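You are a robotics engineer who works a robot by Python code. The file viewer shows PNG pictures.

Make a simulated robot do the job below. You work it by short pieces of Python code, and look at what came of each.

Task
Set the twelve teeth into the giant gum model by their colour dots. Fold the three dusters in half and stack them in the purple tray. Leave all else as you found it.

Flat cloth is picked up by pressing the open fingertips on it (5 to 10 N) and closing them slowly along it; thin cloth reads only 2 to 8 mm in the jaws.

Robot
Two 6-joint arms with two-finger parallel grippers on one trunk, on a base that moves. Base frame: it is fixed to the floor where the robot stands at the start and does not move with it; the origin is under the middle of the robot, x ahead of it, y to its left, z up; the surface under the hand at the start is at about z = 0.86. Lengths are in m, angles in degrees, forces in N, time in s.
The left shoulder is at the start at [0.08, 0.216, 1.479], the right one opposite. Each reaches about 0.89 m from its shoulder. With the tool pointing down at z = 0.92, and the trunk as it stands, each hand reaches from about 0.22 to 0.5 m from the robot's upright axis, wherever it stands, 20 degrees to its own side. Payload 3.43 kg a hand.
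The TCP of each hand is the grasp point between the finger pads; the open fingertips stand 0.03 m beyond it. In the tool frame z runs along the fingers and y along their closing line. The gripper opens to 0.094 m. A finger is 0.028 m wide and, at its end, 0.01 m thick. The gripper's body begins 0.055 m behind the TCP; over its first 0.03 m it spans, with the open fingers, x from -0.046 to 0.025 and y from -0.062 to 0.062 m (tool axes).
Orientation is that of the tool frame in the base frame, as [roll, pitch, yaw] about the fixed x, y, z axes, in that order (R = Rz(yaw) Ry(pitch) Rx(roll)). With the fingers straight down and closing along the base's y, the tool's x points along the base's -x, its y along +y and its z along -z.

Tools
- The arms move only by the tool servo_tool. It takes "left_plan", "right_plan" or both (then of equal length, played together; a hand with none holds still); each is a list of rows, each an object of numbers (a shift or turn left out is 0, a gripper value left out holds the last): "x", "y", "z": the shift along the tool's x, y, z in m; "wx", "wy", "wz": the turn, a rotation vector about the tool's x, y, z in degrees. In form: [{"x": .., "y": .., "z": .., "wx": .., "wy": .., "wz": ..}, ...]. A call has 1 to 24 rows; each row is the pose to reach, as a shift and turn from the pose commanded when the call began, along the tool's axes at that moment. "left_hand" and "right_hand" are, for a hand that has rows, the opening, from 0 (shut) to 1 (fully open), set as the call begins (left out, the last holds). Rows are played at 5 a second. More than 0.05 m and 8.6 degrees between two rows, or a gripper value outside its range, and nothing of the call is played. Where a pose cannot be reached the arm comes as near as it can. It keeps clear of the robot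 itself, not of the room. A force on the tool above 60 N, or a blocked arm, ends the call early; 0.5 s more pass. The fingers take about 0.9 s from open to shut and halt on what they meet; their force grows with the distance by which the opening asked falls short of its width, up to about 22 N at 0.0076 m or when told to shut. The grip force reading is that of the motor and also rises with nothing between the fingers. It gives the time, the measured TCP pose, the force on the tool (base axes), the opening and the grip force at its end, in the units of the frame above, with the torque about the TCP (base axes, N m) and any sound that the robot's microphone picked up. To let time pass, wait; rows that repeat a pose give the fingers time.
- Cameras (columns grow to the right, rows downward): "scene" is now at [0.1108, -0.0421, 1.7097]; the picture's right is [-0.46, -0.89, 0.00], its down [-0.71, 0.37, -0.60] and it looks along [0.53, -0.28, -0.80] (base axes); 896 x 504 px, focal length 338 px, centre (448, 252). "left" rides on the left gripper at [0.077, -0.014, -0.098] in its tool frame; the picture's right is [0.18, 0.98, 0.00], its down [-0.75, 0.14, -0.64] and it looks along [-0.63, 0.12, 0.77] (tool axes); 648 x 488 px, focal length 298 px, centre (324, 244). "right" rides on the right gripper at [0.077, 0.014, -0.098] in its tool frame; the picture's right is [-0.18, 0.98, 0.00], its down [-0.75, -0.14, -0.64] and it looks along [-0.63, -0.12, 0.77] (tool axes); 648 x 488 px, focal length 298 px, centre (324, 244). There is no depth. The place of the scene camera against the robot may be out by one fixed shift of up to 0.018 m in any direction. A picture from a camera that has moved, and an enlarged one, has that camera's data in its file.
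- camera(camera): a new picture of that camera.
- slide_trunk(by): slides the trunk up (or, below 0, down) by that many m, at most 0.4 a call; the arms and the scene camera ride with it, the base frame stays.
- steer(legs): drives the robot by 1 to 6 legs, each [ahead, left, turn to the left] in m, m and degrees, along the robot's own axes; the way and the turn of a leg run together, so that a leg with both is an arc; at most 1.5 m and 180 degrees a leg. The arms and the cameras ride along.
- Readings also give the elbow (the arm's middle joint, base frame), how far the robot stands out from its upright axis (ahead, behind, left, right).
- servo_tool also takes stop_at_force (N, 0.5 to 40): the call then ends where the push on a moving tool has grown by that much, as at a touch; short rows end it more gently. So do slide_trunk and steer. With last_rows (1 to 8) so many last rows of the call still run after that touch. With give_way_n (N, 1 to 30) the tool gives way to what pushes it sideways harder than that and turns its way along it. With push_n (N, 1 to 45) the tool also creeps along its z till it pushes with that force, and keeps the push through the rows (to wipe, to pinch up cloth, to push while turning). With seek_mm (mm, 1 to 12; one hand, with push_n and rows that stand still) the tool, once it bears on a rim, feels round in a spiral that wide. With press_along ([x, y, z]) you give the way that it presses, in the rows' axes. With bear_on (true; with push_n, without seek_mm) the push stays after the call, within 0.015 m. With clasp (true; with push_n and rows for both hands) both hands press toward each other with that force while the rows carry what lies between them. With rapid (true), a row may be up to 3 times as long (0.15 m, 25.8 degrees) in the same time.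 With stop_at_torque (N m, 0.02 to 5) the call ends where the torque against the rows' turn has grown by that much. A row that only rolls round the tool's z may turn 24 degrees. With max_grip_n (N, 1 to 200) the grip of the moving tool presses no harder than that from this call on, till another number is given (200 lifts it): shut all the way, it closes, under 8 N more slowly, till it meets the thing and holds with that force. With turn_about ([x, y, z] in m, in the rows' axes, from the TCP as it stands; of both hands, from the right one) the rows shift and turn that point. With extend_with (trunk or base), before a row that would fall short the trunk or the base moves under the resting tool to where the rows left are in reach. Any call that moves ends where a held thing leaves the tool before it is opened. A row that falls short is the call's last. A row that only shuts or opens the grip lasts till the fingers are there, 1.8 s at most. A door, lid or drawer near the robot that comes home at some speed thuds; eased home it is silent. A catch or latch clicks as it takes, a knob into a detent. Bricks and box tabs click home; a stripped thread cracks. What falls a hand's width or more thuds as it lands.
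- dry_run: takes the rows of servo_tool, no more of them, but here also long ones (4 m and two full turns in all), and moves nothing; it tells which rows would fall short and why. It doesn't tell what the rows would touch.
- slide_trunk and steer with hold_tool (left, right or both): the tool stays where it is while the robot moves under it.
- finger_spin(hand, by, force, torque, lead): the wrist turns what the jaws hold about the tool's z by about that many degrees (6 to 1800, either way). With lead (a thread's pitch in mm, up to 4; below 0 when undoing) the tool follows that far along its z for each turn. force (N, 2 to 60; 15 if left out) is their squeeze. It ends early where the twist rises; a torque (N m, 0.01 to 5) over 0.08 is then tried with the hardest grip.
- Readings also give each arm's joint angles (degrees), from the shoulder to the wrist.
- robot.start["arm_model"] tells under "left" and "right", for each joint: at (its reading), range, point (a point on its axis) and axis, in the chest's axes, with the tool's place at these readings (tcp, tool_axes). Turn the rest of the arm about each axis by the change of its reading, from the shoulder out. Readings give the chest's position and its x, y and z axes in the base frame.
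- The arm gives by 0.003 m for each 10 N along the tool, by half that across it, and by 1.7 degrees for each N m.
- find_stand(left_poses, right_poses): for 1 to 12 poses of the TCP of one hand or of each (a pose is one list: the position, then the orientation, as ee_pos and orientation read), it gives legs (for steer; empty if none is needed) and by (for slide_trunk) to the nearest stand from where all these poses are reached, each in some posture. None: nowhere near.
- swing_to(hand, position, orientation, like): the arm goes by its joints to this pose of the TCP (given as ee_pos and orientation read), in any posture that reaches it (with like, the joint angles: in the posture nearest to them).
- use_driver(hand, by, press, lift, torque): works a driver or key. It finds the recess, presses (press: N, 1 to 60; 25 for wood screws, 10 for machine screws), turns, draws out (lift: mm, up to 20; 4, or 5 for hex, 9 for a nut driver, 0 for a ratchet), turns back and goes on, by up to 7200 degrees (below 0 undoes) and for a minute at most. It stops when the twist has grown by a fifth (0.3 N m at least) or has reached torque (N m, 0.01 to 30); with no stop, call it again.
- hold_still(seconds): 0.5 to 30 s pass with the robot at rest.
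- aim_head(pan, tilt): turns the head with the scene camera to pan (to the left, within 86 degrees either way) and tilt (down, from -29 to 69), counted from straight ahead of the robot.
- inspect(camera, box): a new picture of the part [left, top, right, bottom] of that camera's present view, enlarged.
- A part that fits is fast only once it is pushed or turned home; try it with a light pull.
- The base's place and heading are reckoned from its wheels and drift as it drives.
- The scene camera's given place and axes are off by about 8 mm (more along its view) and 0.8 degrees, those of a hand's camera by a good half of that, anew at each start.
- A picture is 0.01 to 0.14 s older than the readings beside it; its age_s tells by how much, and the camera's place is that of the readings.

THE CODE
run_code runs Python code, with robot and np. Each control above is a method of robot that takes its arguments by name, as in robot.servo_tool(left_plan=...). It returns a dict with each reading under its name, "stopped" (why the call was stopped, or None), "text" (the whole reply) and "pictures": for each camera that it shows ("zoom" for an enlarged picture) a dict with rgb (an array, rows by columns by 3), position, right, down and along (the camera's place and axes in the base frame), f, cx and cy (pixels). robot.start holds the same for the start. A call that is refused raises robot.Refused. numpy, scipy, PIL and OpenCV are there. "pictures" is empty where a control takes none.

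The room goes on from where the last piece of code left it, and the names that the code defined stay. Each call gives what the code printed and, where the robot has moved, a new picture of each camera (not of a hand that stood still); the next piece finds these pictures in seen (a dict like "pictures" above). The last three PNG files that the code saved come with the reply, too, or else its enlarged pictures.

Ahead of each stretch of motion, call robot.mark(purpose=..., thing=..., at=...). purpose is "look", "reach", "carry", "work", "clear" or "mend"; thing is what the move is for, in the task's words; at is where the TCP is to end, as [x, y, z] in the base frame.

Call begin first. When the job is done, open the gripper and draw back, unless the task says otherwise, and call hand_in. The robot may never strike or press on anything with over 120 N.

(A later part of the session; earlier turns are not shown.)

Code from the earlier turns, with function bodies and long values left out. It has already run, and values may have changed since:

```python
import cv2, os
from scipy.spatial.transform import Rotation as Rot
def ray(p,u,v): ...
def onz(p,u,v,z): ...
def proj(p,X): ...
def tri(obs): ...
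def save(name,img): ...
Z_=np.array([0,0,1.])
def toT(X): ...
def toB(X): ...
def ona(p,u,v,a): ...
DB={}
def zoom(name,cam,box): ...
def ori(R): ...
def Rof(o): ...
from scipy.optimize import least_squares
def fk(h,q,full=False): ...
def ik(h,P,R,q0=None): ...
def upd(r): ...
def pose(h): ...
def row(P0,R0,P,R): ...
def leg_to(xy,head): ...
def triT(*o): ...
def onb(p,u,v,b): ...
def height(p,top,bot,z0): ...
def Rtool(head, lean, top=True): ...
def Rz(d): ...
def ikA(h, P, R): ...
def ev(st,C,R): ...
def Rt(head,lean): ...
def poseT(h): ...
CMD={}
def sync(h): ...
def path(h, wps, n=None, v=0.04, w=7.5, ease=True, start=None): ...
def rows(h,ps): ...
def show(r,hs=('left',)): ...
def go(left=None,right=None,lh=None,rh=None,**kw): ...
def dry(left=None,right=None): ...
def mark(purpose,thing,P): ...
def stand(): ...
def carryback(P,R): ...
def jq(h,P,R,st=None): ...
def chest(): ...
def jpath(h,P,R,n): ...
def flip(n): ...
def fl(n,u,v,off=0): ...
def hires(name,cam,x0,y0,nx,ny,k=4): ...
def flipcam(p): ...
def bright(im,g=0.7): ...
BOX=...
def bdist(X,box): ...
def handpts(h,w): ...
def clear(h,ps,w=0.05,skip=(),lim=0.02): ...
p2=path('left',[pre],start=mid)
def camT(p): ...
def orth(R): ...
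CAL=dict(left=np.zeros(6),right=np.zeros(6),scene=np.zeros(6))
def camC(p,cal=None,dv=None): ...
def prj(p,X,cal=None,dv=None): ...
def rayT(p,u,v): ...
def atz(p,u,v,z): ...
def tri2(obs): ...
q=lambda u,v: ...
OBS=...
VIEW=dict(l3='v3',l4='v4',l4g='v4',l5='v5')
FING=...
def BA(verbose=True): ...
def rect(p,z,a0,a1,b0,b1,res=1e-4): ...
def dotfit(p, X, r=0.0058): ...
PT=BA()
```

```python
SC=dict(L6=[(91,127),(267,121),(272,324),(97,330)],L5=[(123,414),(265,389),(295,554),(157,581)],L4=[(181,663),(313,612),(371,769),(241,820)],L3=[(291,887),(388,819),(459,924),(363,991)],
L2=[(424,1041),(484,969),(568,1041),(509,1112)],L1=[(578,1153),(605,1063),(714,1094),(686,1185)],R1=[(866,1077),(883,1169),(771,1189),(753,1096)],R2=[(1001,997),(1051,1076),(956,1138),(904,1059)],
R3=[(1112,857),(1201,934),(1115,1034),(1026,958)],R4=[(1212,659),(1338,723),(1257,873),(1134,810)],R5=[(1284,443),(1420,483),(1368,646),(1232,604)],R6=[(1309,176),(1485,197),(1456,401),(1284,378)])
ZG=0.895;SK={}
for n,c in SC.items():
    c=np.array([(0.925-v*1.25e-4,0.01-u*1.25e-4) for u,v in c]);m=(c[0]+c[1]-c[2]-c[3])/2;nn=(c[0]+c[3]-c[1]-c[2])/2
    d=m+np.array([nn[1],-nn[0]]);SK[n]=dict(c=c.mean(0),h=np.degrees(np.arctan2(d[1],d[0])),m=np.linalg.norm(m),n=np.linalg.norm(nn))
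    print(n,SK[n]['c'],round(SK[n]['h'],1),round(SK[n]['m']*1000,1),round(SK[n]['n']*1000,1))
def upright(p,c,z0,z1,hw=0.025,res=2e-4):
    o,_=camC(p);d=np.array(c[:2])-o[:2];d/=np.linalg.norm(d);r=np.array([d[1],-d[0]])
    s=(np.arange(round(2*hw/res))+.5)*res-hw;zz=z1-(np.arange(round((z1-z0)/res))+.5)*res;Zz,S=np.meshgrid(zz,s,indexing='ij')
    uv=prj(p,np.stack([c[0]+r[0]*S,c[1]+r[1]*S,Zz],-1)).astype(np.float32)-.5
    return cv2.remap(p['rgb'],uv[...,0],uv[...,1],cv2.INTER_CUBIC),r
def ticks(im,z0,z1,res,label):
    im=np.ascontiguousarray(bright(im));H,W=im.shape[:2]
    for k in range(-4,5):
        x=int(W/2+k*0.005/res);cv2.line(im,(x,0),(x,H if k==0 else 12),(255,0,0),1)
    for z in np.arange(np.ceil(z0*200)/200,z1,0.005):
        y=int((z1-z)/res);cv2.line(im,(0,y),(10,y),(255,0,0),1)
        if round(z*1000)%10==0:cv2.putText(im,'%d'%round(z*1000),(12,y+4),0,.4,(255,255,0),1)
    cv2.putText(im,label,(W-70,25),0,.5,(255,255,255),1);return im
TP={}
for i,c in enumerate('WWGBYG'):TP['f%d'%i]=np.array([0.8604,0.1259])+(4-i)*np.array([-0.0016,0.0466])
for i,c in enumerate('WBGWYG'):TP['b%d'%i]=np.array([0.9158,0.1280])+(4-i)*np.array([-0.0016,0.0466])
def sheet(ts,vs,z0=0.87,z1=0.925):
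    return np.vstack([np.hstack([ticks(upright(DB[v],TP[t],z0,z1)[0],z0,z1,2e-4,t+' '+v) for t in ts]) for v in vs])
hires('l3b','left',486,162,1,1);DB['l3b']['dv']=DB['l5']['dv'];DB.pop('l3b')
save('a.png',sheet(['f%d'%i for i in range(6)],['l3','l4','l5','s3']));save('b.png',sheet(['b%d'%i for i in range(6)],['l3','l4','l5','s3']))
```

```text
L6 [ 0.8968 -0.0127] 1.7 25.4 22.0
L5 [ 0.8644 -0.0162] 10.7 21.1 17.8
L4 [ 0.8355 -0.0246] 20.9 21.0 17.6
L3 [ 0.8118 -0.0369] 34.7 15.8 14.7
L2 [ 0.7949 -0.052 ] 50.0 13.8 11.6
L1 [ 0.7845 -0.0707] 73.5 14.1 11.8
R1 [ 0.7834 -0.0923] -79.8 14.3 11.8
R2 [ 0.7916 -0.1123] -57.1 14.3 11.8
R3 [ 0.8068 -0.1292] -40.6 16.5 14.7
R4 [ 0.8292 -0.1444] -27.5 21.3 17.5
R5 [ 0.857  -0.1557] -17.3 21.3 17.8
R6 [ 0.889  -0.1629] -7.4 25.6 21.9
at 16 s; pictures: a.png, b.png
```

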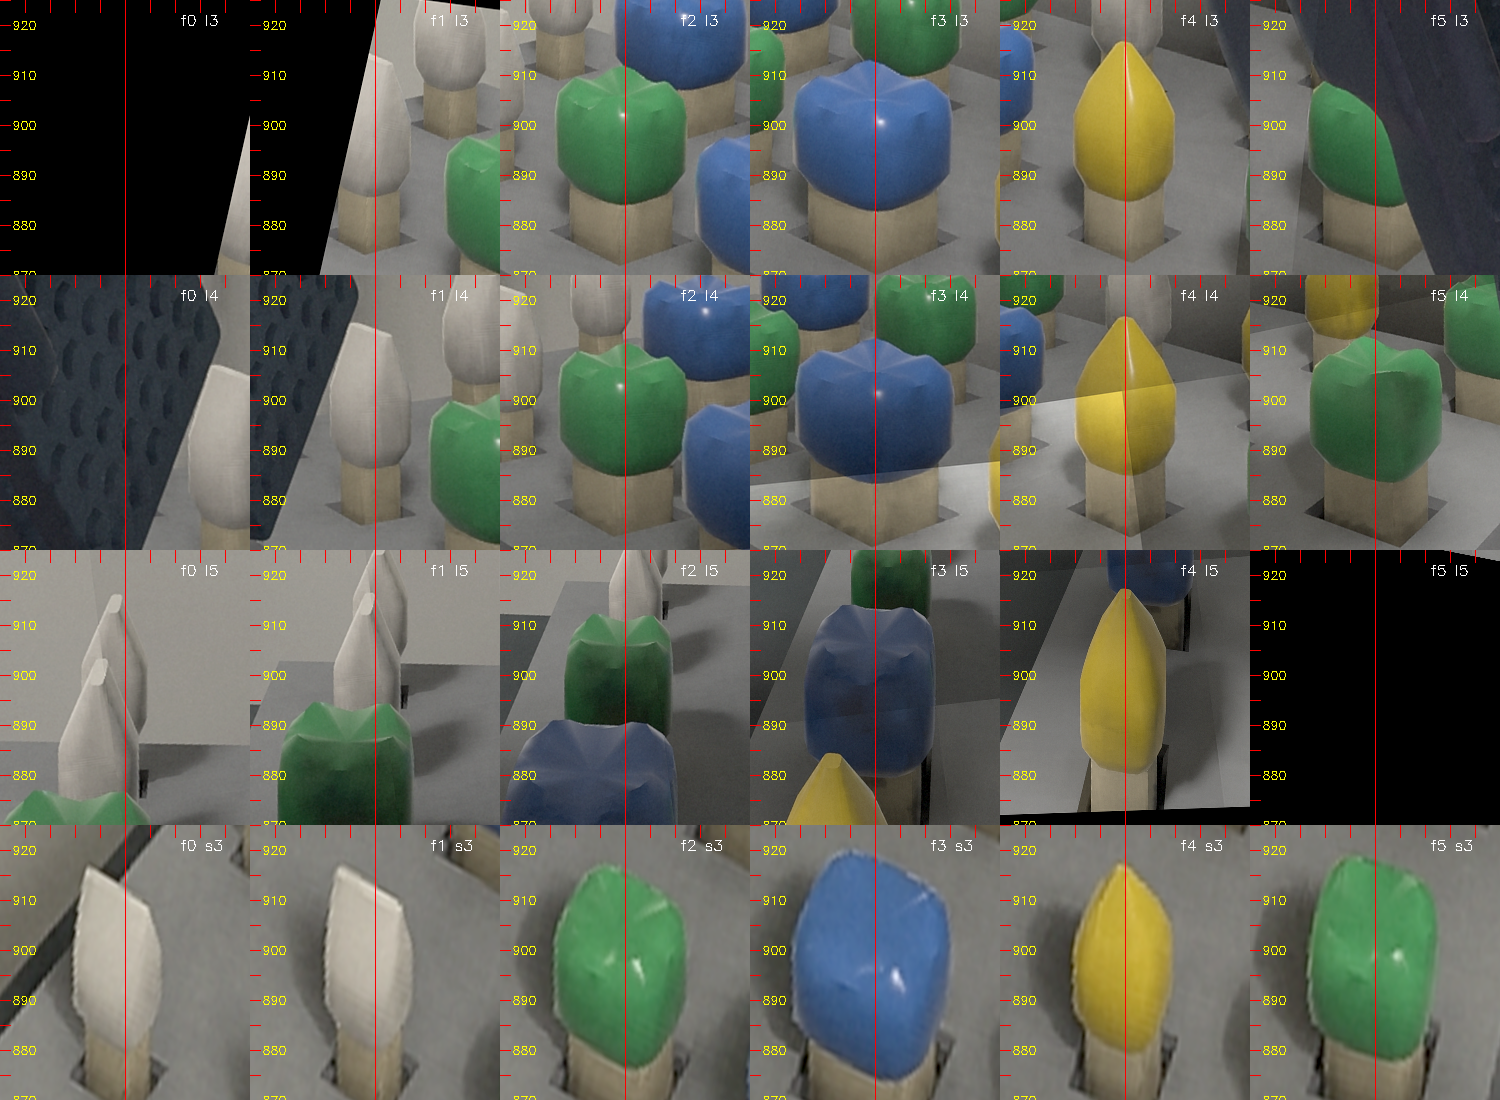

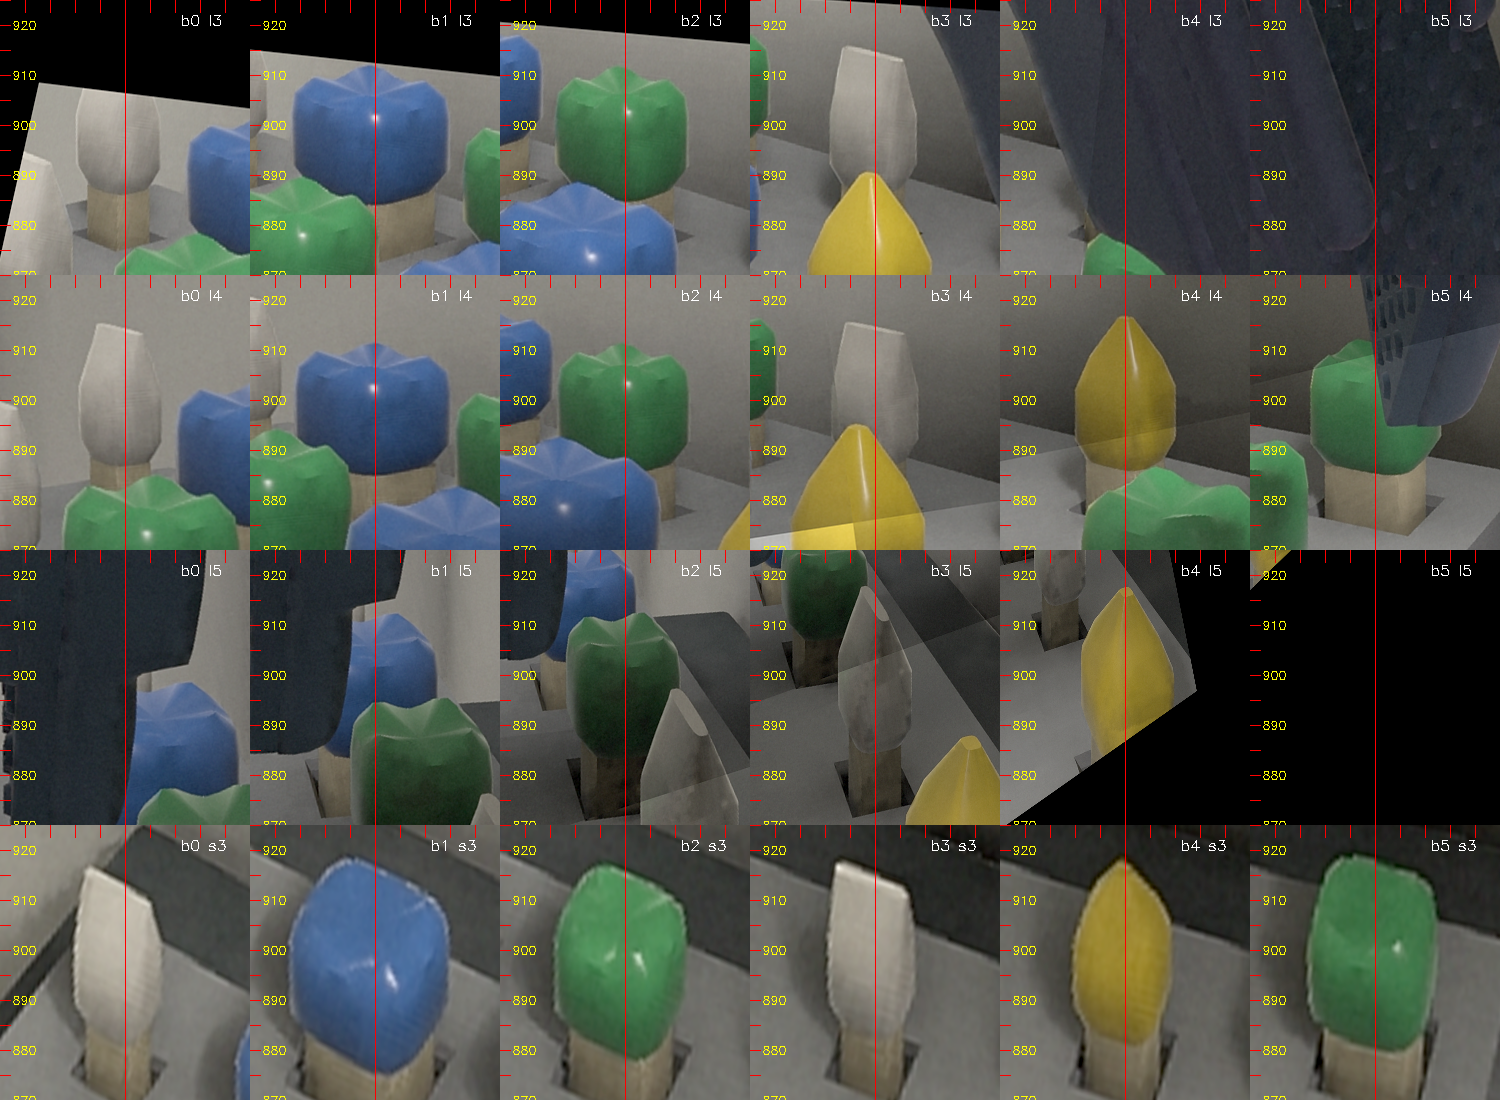

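```python
for i in range(6):
    TP['f%d'%i]=np.array([0.8599,0.1257])+(4-i)*np.array([-0.00195,0.0466]);TP['b%d'%i]=np.array([0.9158,0.1281])+(4-i)*np.array([-0.00195,0.0466])
KIND={'f%d'%i:c for i,c in enumerate('WWGBYG')};KIND.update({'b%d'%i:c for i,c in enumerate('WBGWYG')})
HR=92.4;ZC=0.8875   # rack heading, crown's lower end in the rack
DIM=dict(B=(.029,.025,.0215),G=(.024,.021,.0215),Y=(.018,.017,.029),W=(.016,.013,.0275))
ROOT=dict(B=(.0225,.019),G=(.018,.015),Y=(.013,.012),W=(.011,.009));RL=0.0225
WHERE={t:(TP[t],HR,ZC) for t in TP}   # centre, heading of the long axis, height of the crown's lower end
BOX.update(table=((0.365,-0.6,0.8),(1.0,0.38,0.862)),rack=((0.822,0.05,0.86),(0.948,0.342,0.880)),plate=((0.74,-0.2,0.86),(0.925,0.035,0.876)),gum=((0.768,-0.18,0.86),(0.916,0.002,0.895)))
def toothpts(k):
    m,n,h=DIM[k];rm,rn=ROOT[k]
    return np.array([(x*m/2,y*n/2,z) for x in(-1,0,1) for y in(-1,0,1) for z in(.003,.013)]+[(x*rm/2,y*rn/2,z) for x in(-1,0,1) for y in(-1,0,1) for z in(-RL,-RL/2)])
HELD=None
def clear(h,ps,w=0.05,skip=(),lim=0.012,start=None):
    best={};hp=handpts(h,w);qs=[]
    ps=[start or CMD[h]]+list(ps);ps=[x for i in range(len(ps)-1) for x in path(h,[ps[i+1]],n=4,ease=False,start=ps[i])]
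    for P,R in ps:
        o=jq(h,P,R)
        if o is None:print('OUT OF REACH',P);continue
        q,E,W=o;qs.append(q)
        parts={k:(v[:,:3]@R.T+P,v[:,3]) for k,v in hp.items()}
        parts['forearm']=(np.linspace(E,W,12),np.linspace(0.058,0.042,12))
        if HELD and h=='left':parts['held']=((toothpts(KIND[HELD['t']])@HELD['R'].T+HELD['p'])@R.T+P,0)
        for k,(X,r) in parts.items():
            for n,b in BOX.items():
                if n in skip:continue
                d=(bdist(X,b)-r).min();best[k,n]=min(best.get((k,n),9),d)
            if k in('forearm','wrist'):continue
            for t,(c,hh,z) in WHERE.items():
                if t in skip or (HELD and t==HELD['t']):continue
                m,n,H=DIM[KIND[t]];Y=(X-[c[0],c[1],z])@Rz(hh)
                d=(bdist(Y,((-m/2,-n/2,-.01),(m/2,n/2,H)))-r).min();best[k,t]=min(best.get((k,t),9),d)
    qs=np.array(qs)
    print('clear',{'%s/%s'%k:round(v*1000,1) for k,v in best.items() if v<lim},'J4min',qs[:,2].min(),'J6min',qs[:,4].min())
def handpts(h,w):
    out={};f=[]
    for s in(-1,1):
        for z in np.linspace(-0.05,0.03,28):
            th=np.interp(z,[-0.05,0.008,0.012,0.03],[0.022,0.016,0.011,0.01])
            for x in np.linspace(-.014,.014,9):
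                for y in(w/2,w/2+th/2,w/2+th):f.append((x,s*y,z,0))
    out['finger']=np.array(f)
    out['body']=np.array([(x,y,z,0) for x in np.linspace(-0.046,0.025,8) for y in np.linspace(-0.062,0.062,13) for z in(-0.055,-0.07,-0.085,-0.105,-0.125)])
    s=-1 if h=='left' else 1
    out['cam']=np.array([(0.077+0.007,s*0.015,-0.098-0.008,0.021),(0.055,0,-0.12,0.012)])
    out['wrist']=np.array([(0,0,-0.205,0.042),(0,0,-0.17,0.038),(0,0,-0.14,0.038)])
    return out
def gpose(t,head,lean,m,dz):
    R=Rt(head,lean);d=np.array([np.cos(np.radians(head)),np.sin(np.radians(head)),0]);c,_,z=WHERE[t]
    return np.array([c[0],c[1],z+dz])+d*m-0.03*R[:,2],R
def up(ps,dz): return (ps[0]+[0,0,dz],ps[1])
G=gpose('f3',HR,40,0.005,0.0092);print(G[0])
p=path('left',[up(G,0.018),G],n=4);clear('left',p,0.042)
mark('reach','blue molar',G[0]);go(p)
hires('g0','left',243,100,1,1)
save('a.png',bright(DB['g0']['rgb']))
```

```text
[0.8585 0.158  0.9197]
clear {'finger/rack': np.float64(7.7), 'finger/f3': np.float64(7.8), 'finger/b4': np.float64(10.2)} J4min 73.0 J6min -109.0
t 17.6 stopped None
left T [0.8582 0.1582 0.92  ] err [-0.4  0.2  0.3] [0.09 0.23 0.09] F [-1.3  0.7 -0.7] w 0.0422 gf 0.1 q [10.0, 31.8, 0.0, 73.1, -41.6, -106.2, 85.7]
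["left joints allow a turn about the tool's z of: [250.0, -80.0]"]
at 18 s; pictures: scene, left, a.png
```

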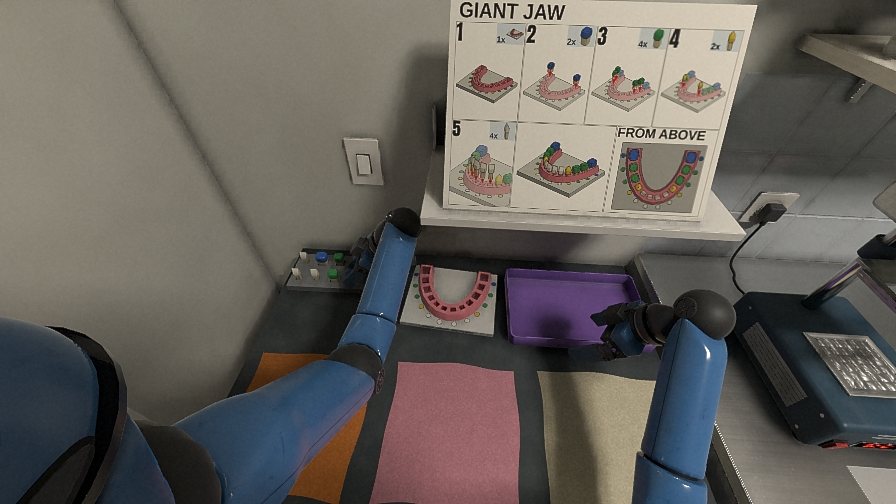

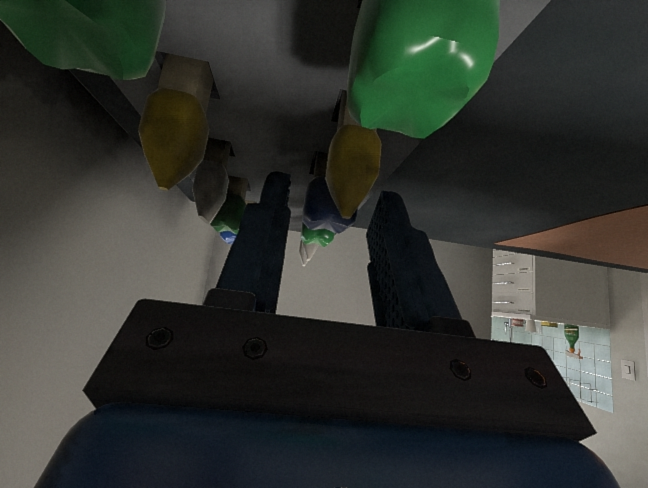

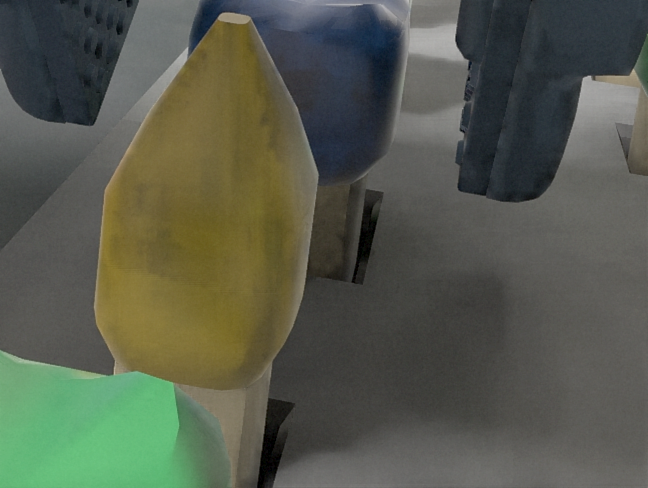

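```python
def grab(t,n=1):
    global HELD
    r=go([CMD['left']]*n,lh=0.0)
    P,R=poseT('left');c,hh,z=WHERE[t]
    p=R.T@(np.array([c[0],c[1],z])-P);off=p[1];p[1]=0
    u=R.T@Z_;u[1]=0;u/=np.linalg.norm(u);y=np.array([0,1.,0]);x=np.cross(y,u)
    if (R@x)@(R[:,2]*[1,1,0])<0:x,y=-x,-y
    HELD=dict(t=t,p=p,R=np.stack([x,y,u],1));print('held',p,'side offset mm',round(off*1000,1))
def hand_for(c,head,zc):
    R=Rz(head)@HELD['R'].T;return np.array([c[0],c[1],zc])-R@HELD['p'],R
def tooth_now(ps=None):
    P,R=ps or poseT('left');Q=R@HELD['R'];return P+R@HELD['p'],Q
grab('f3')
c=WHERE['f3'][0];s=SK['R6'];ZH=ZG+RL+0.005
wp=[hand_for(c,HR,ZC+0.022),hand_for(c+[-0.004,0],HR-1,ZC+0.04),hand_for([0.815,0.14],78,ZC+0.044),hand_for([0.80,0.04],45,ZC+0.044),hand_for([0.835,-0.09],12,ZC+0.044),hand_for(s['c'],s['h'],ZH+0.006),hand_for(s['c'],s['h'],ZH)]
p=path('left',wp[:1],n=2,ease=False);p+=path('left',wp[1:-1],start=wp[0])+[wp[-1]];print(len(p));clear('left',p,0.025,lim=0.025);dry(p)
```

```text
t 18.6 stopped None
left T [0.8579 0.158  0.9202] err [-0.7 -0.1  0.5] [ 0.11 -0.15  0.07] F [-0.2  1.3  0.2] w 0.0238 gf 22.0 q [9.9, 31.6, 0.0, 73.5, -41.7, -106.1, 85.9]
["left joints allow a turn about the tool's z of: [250.0, -80.0]"]
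held [0.0101 0.     0.0342] side offset mm -0.6
18
clear {'finger/rack': np.float64(10.5), 'finger/f2': np.float64(19.0), 'finger/f4': np.float64(8.8), 'finger/b3': np.float64(21.1), 'finger/b4': np.float64(18.6), 'wrist/shelf': np.float64(15.0), 'forearm/shelf': np.float64(15.0), 'held/table': np.float64(5.3), 'held/rack': np.float64(-9.9), 'held/plate': np.float64(24.0), 'held/gum': np.float64(5.0), 'held/f2': np.float64(20.1), 'held/f4': np.float64(13.0)} J4min 73.0 J6min -111.0
every row is in reach
at 19 s; pictures: scene, left
```

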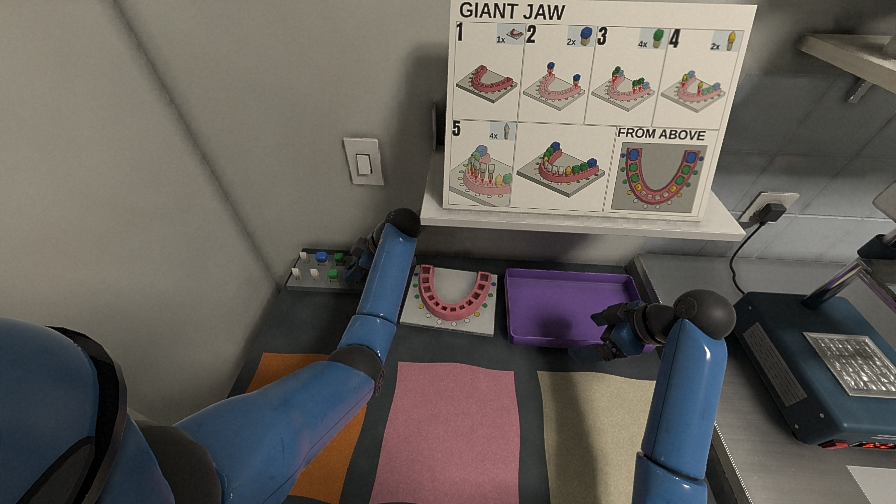

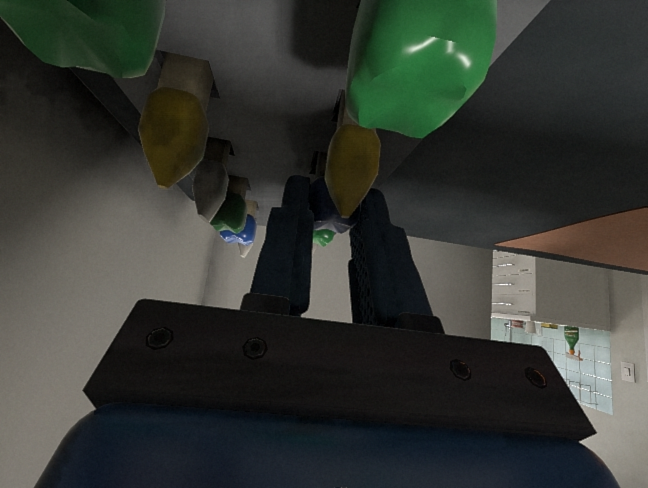

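```python
p=p[:-1]
mark('carry','blue molar',hand_for(s['c'],s['h'],0.8975)[0]);go(p)
def boxlines(c,Q,m,n,z0,z1):
    V=np.array([(x*m/2,y*n/2,z) for z in(z0,z1) for x,y in((1,1),(1,-1),(-1,-1),(-1,1))])@Q.T+c
    return [(V[i],V[(i+1)%4]) for i in range(4)]+[(V[4+i],V[4+(i+1)%4]) for i in range(4)]+[(V[i],V[i+4]) for i in range(4)]
def draw(p,lines,im=None,col=(0,255,255)):
    im=np.ascontiguousarray(bright(p['rgb'])) if im is None else im
    for A,B in lines:
        a,b=np.round((prj(p,np.array([A,B]))-.5)*16).astype(int);cv2.line(im,tuple(a),tuple(b),col,1,cv2.LINE_AA,4)
    return im
def socklines(ns): return [l for n in ns for l in boxlines(np.r_[SK[n]['c'],ZG],Rz(SK[n]['h']),SK[n]['m'],SK[n]['n'],0,0)[:4]]
def look_at(name,cam,X,k=6,nx=1,ny=1):
    p=dict(robot.camera(camera=cam)['pictures'][cam]);p['cam']=cam;u,v=prj(p,X) if cam=='scene' else np.array([648,488])-prj(flipcam(p),X)
    W,H=(896,504) if cam=='scene' else (648,488);w,h=W//k*nx,H//k*ny
    if k==6 and cam!='scene':
        x0=int(np.clip(u-54,0,W-108));y0=int(np.clip(v-40,0,H-81));z=dict(robot.inspect(camera=cam,box=[x0,y0,x0+108,y0+81])['pictures']['zoom']);z['cam']=cam;z=flipcam(z);z['tcp']=poseT(cam);DB[name]=z;return z
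    return hires(name,cam,int(np.clip(u-w/2,0,W-w)),int(np.clip(v-h/2,0,H-h)),nx,ny,k)
def check(sn,name='h'):
    c,Q=tooth_now();k=KIND[HELD['t']];L=boxlines(c,Q,*ROOT[k],-RL,0);X=(c+np.r_[SK[sn]['c'],ZG])/2
    a=look_at(name+'l','left',X,4);b=look_at(name+'r','right',X,6)
    for p,f in((a,'a.png'),(b,'b.png')):
        im=draw(p,socklines([sn]),draw(p,L),(255,255,0));save(f,np.hstack([bright(p['rgb']),im]))
    print('tooth at',c,'socket',SK[sn]['c'],'root over gum mm',round((c[2]-RL-ZG)*1000,1))
check('R6')
```

```text
t 22.5 stopped None
left T [ 0.8747 -0.1606  0.9616] err [-0.1  0.5  0.4] [-0.06  0.11  0.14] F [-0.5  1.5 -1.4] w 0.0238 gf 21.9 q [-12.6, 22.5, 0.0, 96.1, -13.0, -80.6, 18.0]
["left joints allow a turn about the tool's z of: [190.0, -150.0]"]
tooth at [ 0.8889 -0.1624  0.9289] socket [ 0.889  -0.1629] root over gum mm 11.4
at 23 s; pictures: scene, left, a.png, b.png
```

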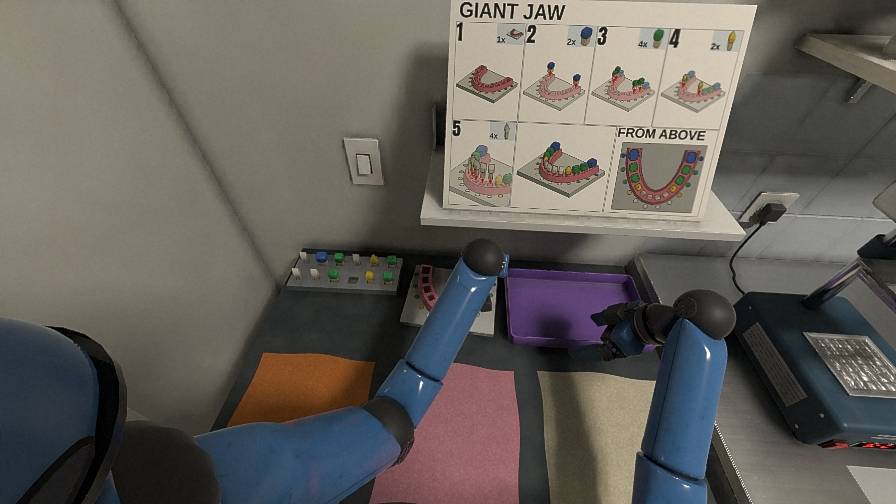

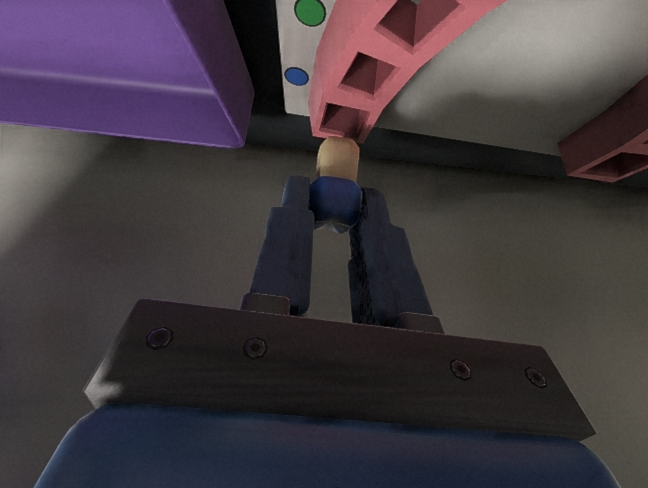

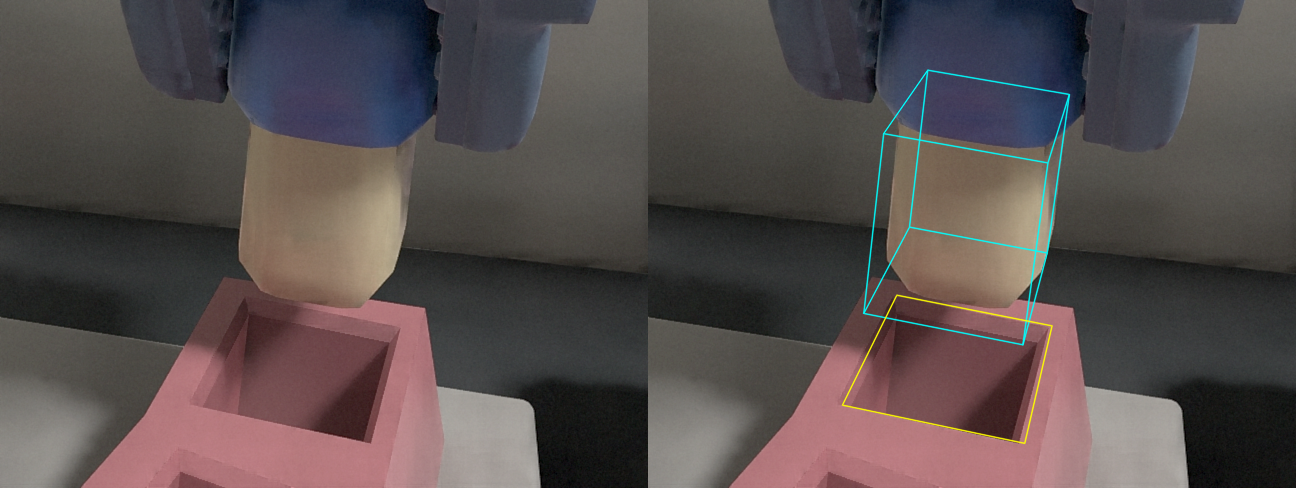

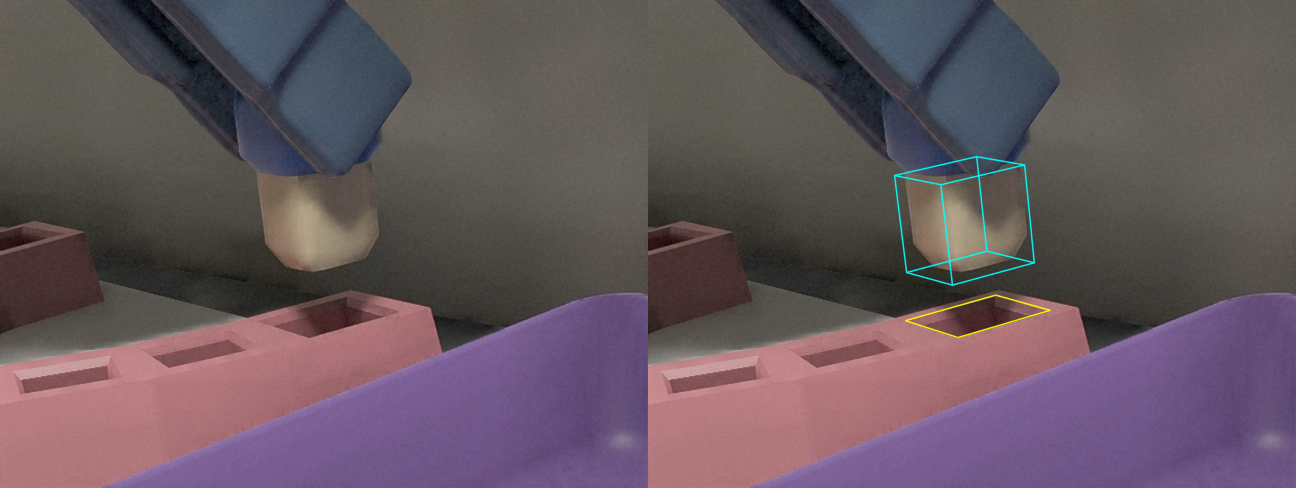

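```python
RL=0.0215
T=hand_for(s['c']+[0,-0.0003],s['h'],0.8955)
p=path('left',[T],n=7,ease=False)
r=go(p,stop_at_force=10);print(r['text'][-400:])
check('R6')
```

```text
t 24.4 stopped None
left T [ 0.8749 -0.1604  0.9283] err [0.1 1.  0.1] [0.09 0.09 0.27] F [-0.3  2.5  1.9] w 0.0238 gf 22.4 q [-12.6, 20.8, 0.0, 92.4, -13.5, -75.4, 19.3]
["left joints allow a turn about the tool's z of: [190.0, -150.0]"]
0.0, -56.5]
right_elbow: [0.164, -0.512, 0.994]
left joints allow a turn about the tool's z of: [190.0, -150.0]
trunk travel left (down, up): [-0.651, 0.189]
robot x, y, heading: [0.1257, -0.194, -40.9]
stands out: [0.7, 0.38, 0.34, 0.37]
chest position: [0.1249, -0.1885, 1.3199]
chest axes: [[0.7554, -0.6552, -0.0002], [0.6552, 0.7554, -0.0002], [0.0003, 0.0001, 1.0]]
head pan, tilt: [20.0, 46.1]
tooth at [ 0.889  -0.1621  0.8956] socket [ 0.889  -0.1629] root over gum mm -20.9
at 24 s; pictures: scene, left, a.png, b.png
```

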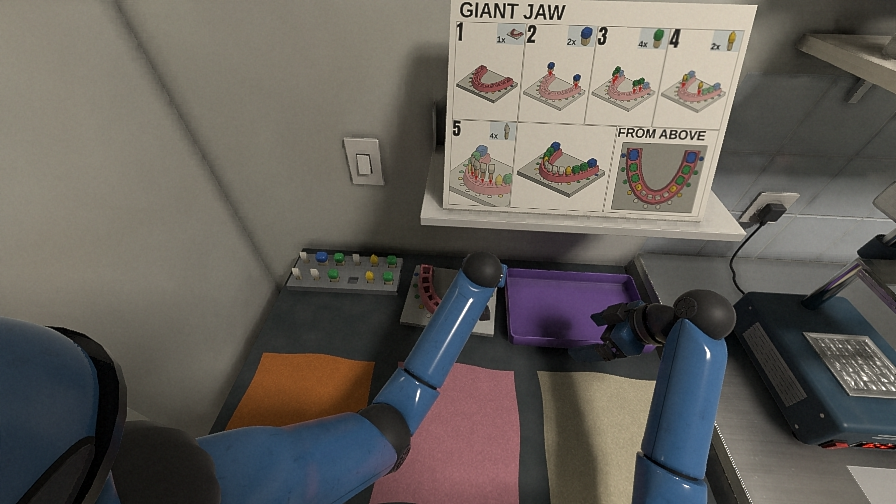

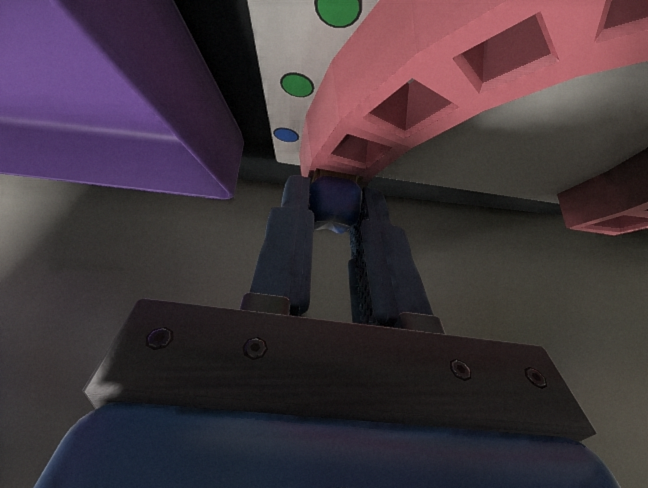

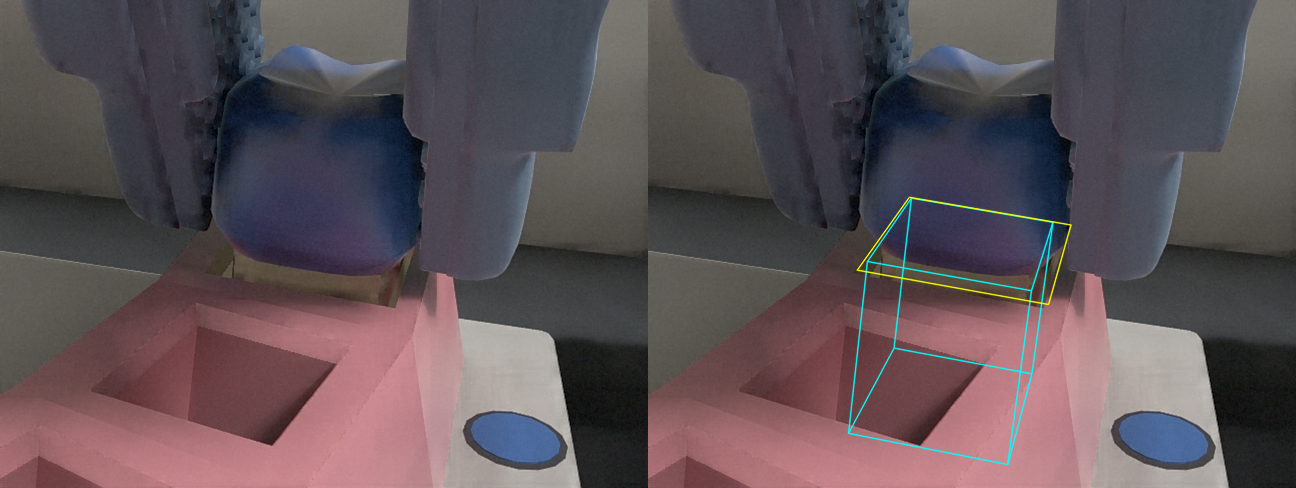

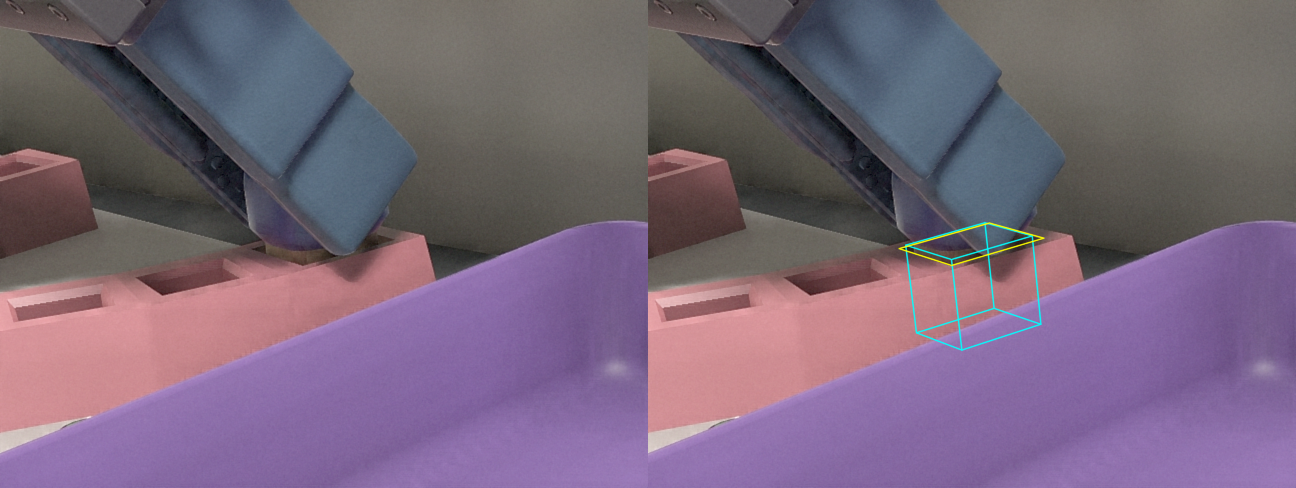

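```python
mark('work','blue molar',CMD['left'][0]-[0,0,0.001])
T2=up(CMD['left'],-0.003)
r=go(path('left',[T2],n=2,ease=False)+[T2],stop_at_force=14);print(r['text'][:260]);print([l for l in r['text'].split('\n') if 'sound' in l or 'mean' in l])
check('R6','h2')
```

```text
t 25.2 stopped None
left T [ 0.8748 -0.1606  0.9282] err [0.  0.8 3. ] [ 0.21 -0.13  0.3 ] F [-0.5  2.9  5. ] w 0.0238 gf 21.7 q [-12.7, 20.8, 0.0, 92.2, -13.7, -75.2, 19.4]
["left joints allow a turn about the tool's z of: [190.0, -150.0]"]
t: 25.2
left_ee_pos: [0.7159, -0.5278, 0.9282]
left_orientation: [179.7, 40.2, 146.7]
left_wrist_force: [0.8, 2.8, 5.0]
left_torque: [0.5, -0.15, -0.03]
left_gripper_width: 0.0238
left_gripper_force: 21.7
left_joint angles: [-12.7, 20.8, 0.0, 92.2, -13.7, -75.
[]
tooth at [ 0.8891 -0.1622  0.8955] socket [ 0.889  -0.1629] root over gum mm -21.0
at 25 s; pictures: scene, a.png, b.png
```

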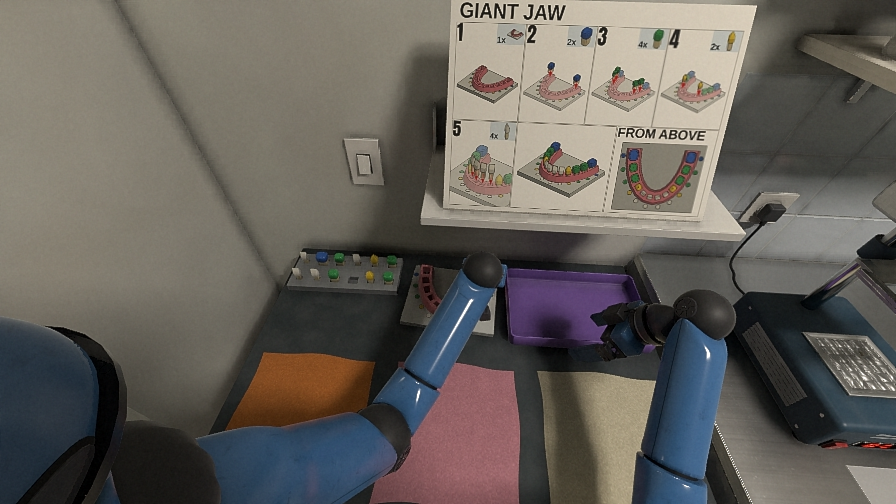

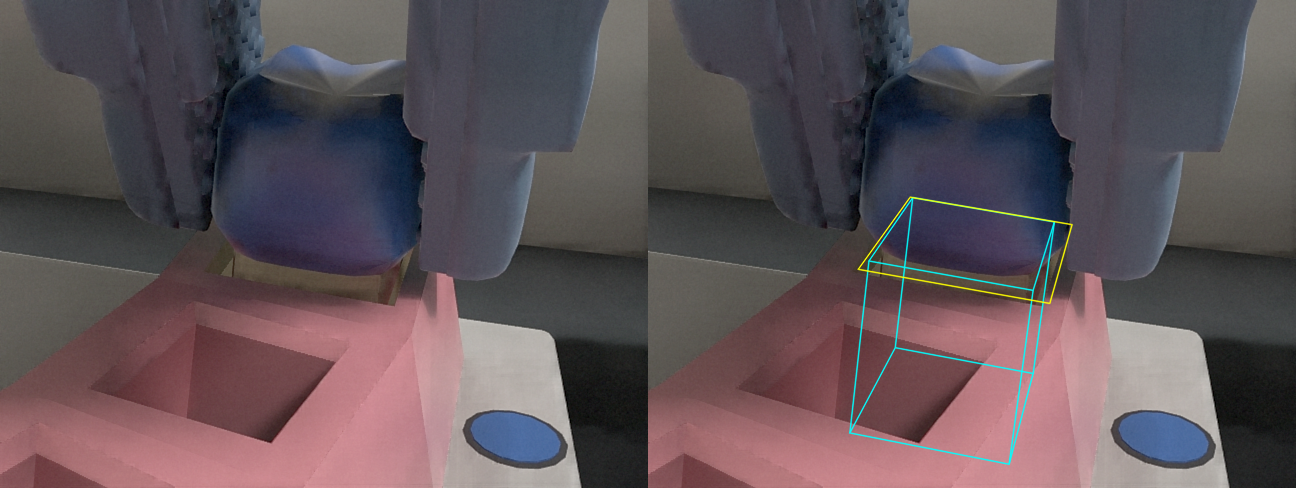

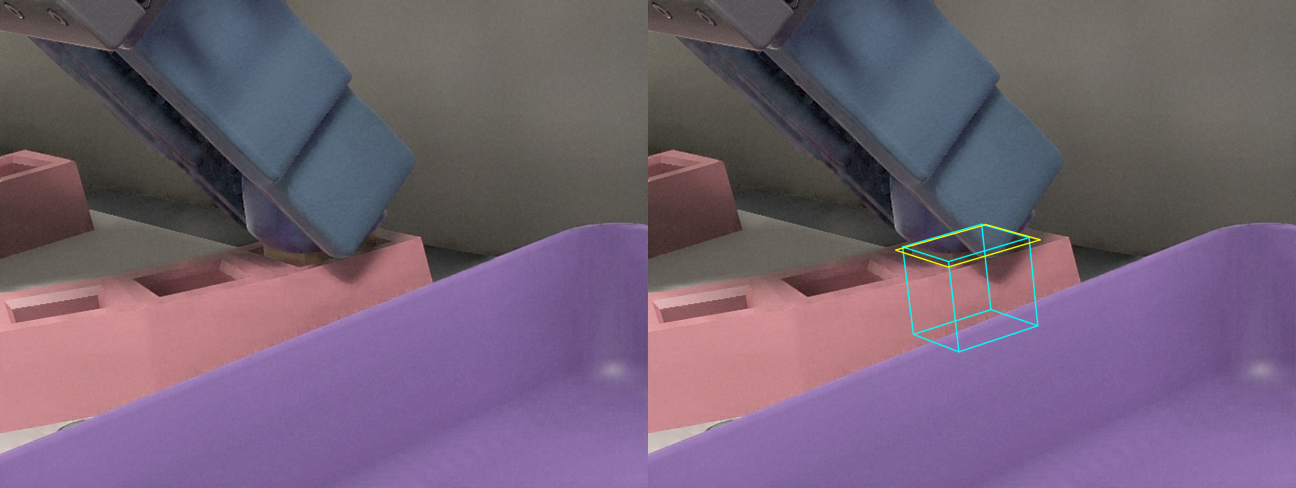

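```python
T3=up(T,0.002)
r=go([T3,T3,T3]);
```

```text
t 25.9 stopped None
left T [ 0.8752 -0.1606  0.9289] err [ 0.4  0.8 -1.3] [0.25 0.17 0.3 ] F [ 0.8  2.4 -0.9] w 0.0238 gf 22.0 q [-12.7, 20.9, 0.0, 92.4, -13.6, -75.7, 19.3]
["left joints allow a turn about the tool's z of: [190.0, -150.0]"]
at 26 s; pictures: scene
```

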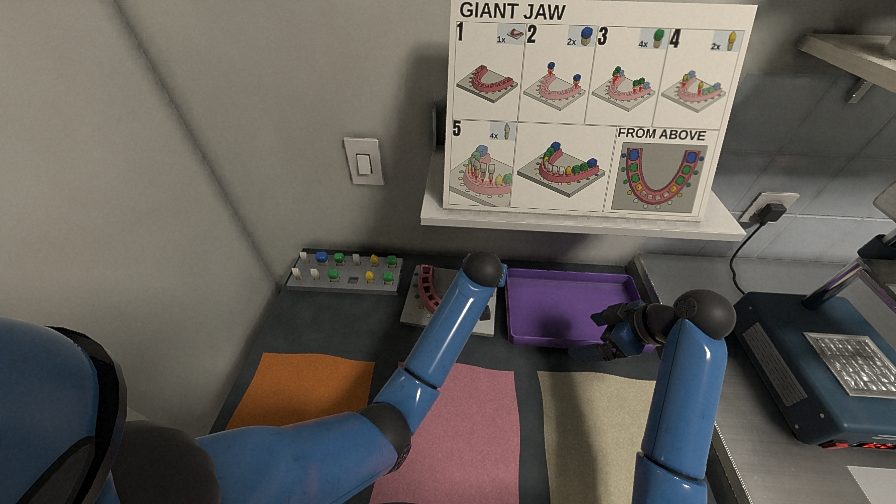

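```python
T4=up(T,0.005)
r=go([T4,T4,T4]);check('R6','h3')
```

```text
t 26.6 stopped None
left T [ 0.875  -0.1606  0.9321] err [ 0.3  0.8 -1.1] [0.18 0.18 0.23] F [ 0.7  2.5 -2.4] w 0.0238 gf 21.7 q [-12.7, 21.1, 0.0, 92.8, -13.5, -76.1, 19.2]
["left joints allow a turn about the tool's z of: [190.0, -150.0]"]
tooth at [ 0.8892 -0.1622  0.8993] socket [ 0.889  -0.1629] root over gum mm -17.2
at 27 s; pictures: scene, left, a.png, b.png
```

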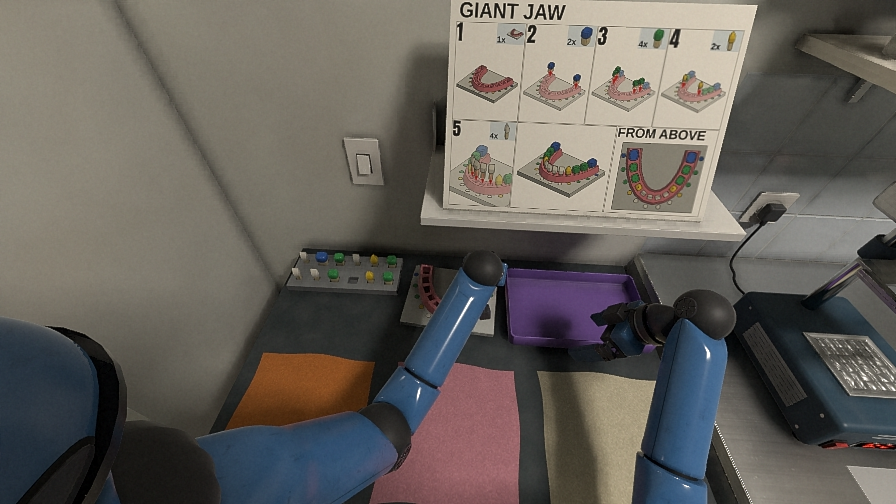

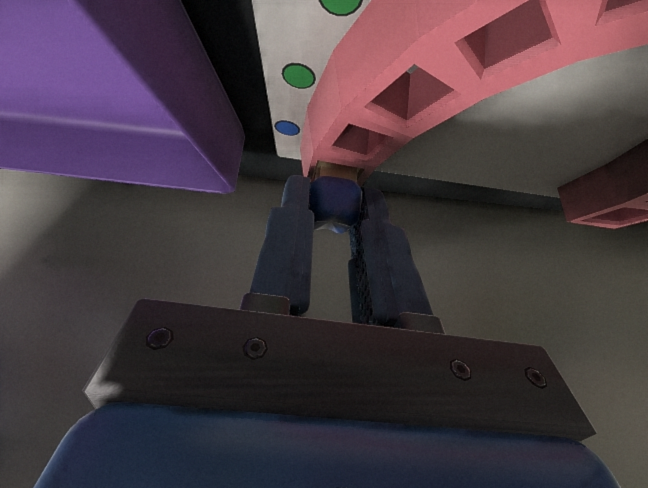

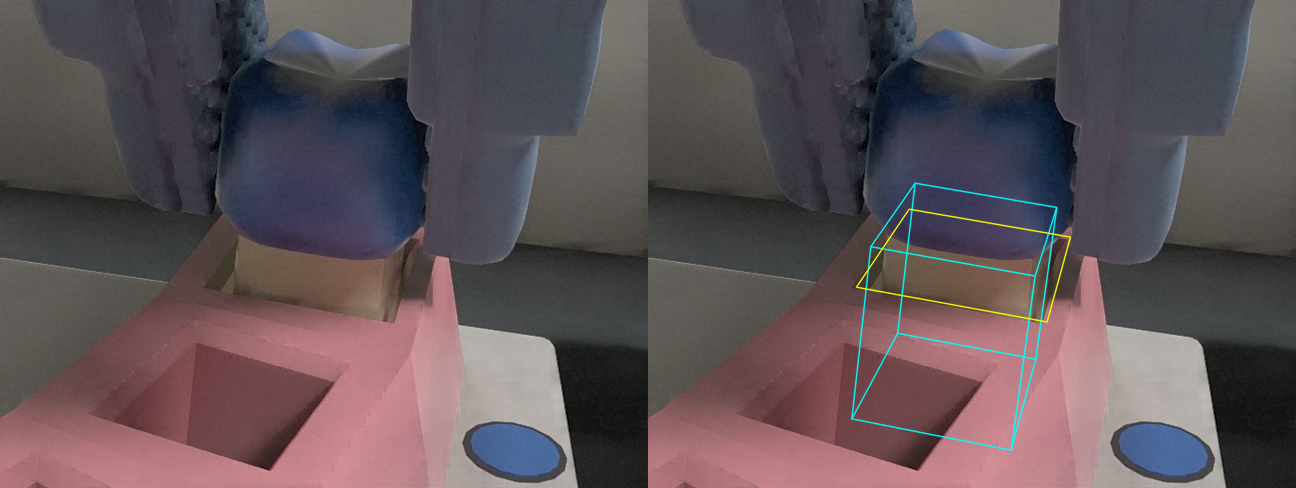

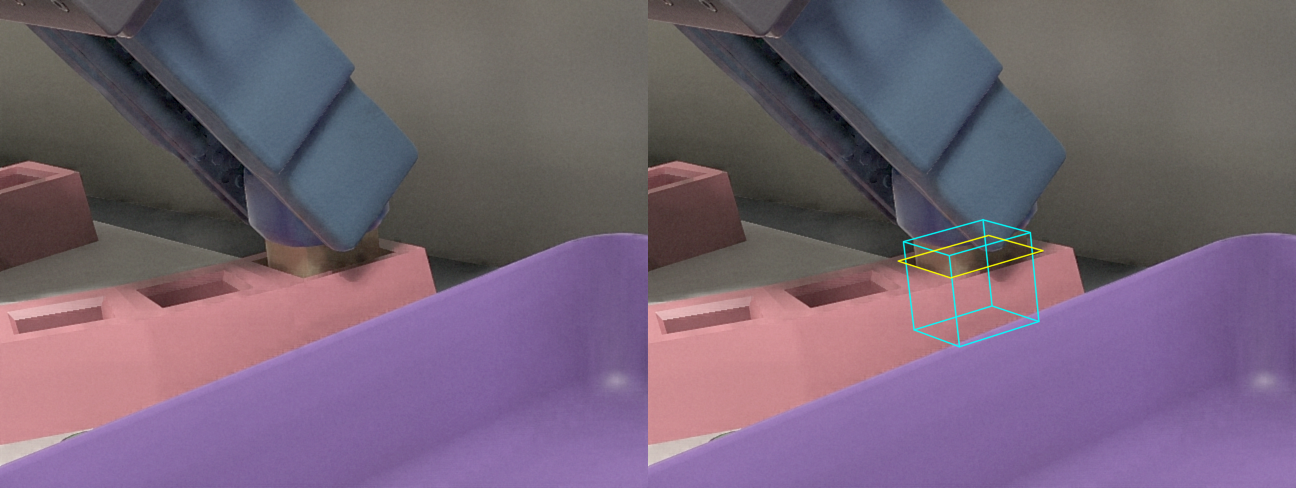

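```python
def tip(xy,z,head,lean=40):
    R=Rt(head,lean);return np.array([xy[0],xy[1],z])-0.03*R[:,2],R
mark('work','blue molar',T[0])
go([up(T,0.001),up(T,-0.0015)])
def placed(sn):
    global HELD
    WHERE[HELD['t']]=(SK[sn]['c'],SK[sn]['h'],0.8955);SK[sn]['t']=HELD['t'];HELD=None
placed('R6')
G=gpose('b1',HR,40,0.005,0.0115)
rel=up(T,0.0)
wp=[tip([0.882,-0.160],0.935,-6),tip([0.835,-0.09],0.942,12),tip([0.80,0.04],0.942,45),tip([0.85,0.19],0.945,80),up(G,0.04),up(G,0.015),G]
p=[CMD['left']]+path('left',wp[:-1])+[G];print(len(p));clear('left',p,0.042,lim=0.02)
```

```text
t 27.2 stopped None
left T [ 0.875  -0.1606  0.9282] err [0.3 0.8 1.5] [ 0.15 -0.02  0.23] F [1.3 3.3 2.8] w 0.0238 gf 21.8 q [-12.7, 20.8, 0.0, 92.3, -13.7, -75.3, 19.4]
["left joints allow a turn about the tool's z of: [190.0, -150.0]"]
19
clear {'finger/wall': np.float64(19.7), 'finger/rack': np.float64(10.0), 'finger/plate': np.float64(18.7), 'finger/gum': np.float64(-0.3), 'finger/tray': np.float64(19.3), 'finger/f1': np.float64(12.7), 'finger/f2': np.float64(12.4), 'finger/f3': np.float64(4.4), 'finger/f4': np.float64(18.5), 'finger/b1': np.float64(8.5), 'finger/b2': np.float64(14.5), 'body/wall': np.float64(-1.7), 'cam/b4': np.float64(12.3), 'wrist/shelf': np.float64(12.8), 'wrist/wall': np.float64(16.9), 'forearm/shelf': np.float64(12.8), 'forearm/wall': np.float64(16.9)} J4min 55.0 J6min -106.0
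at 27 s; pictures: scene, left
```

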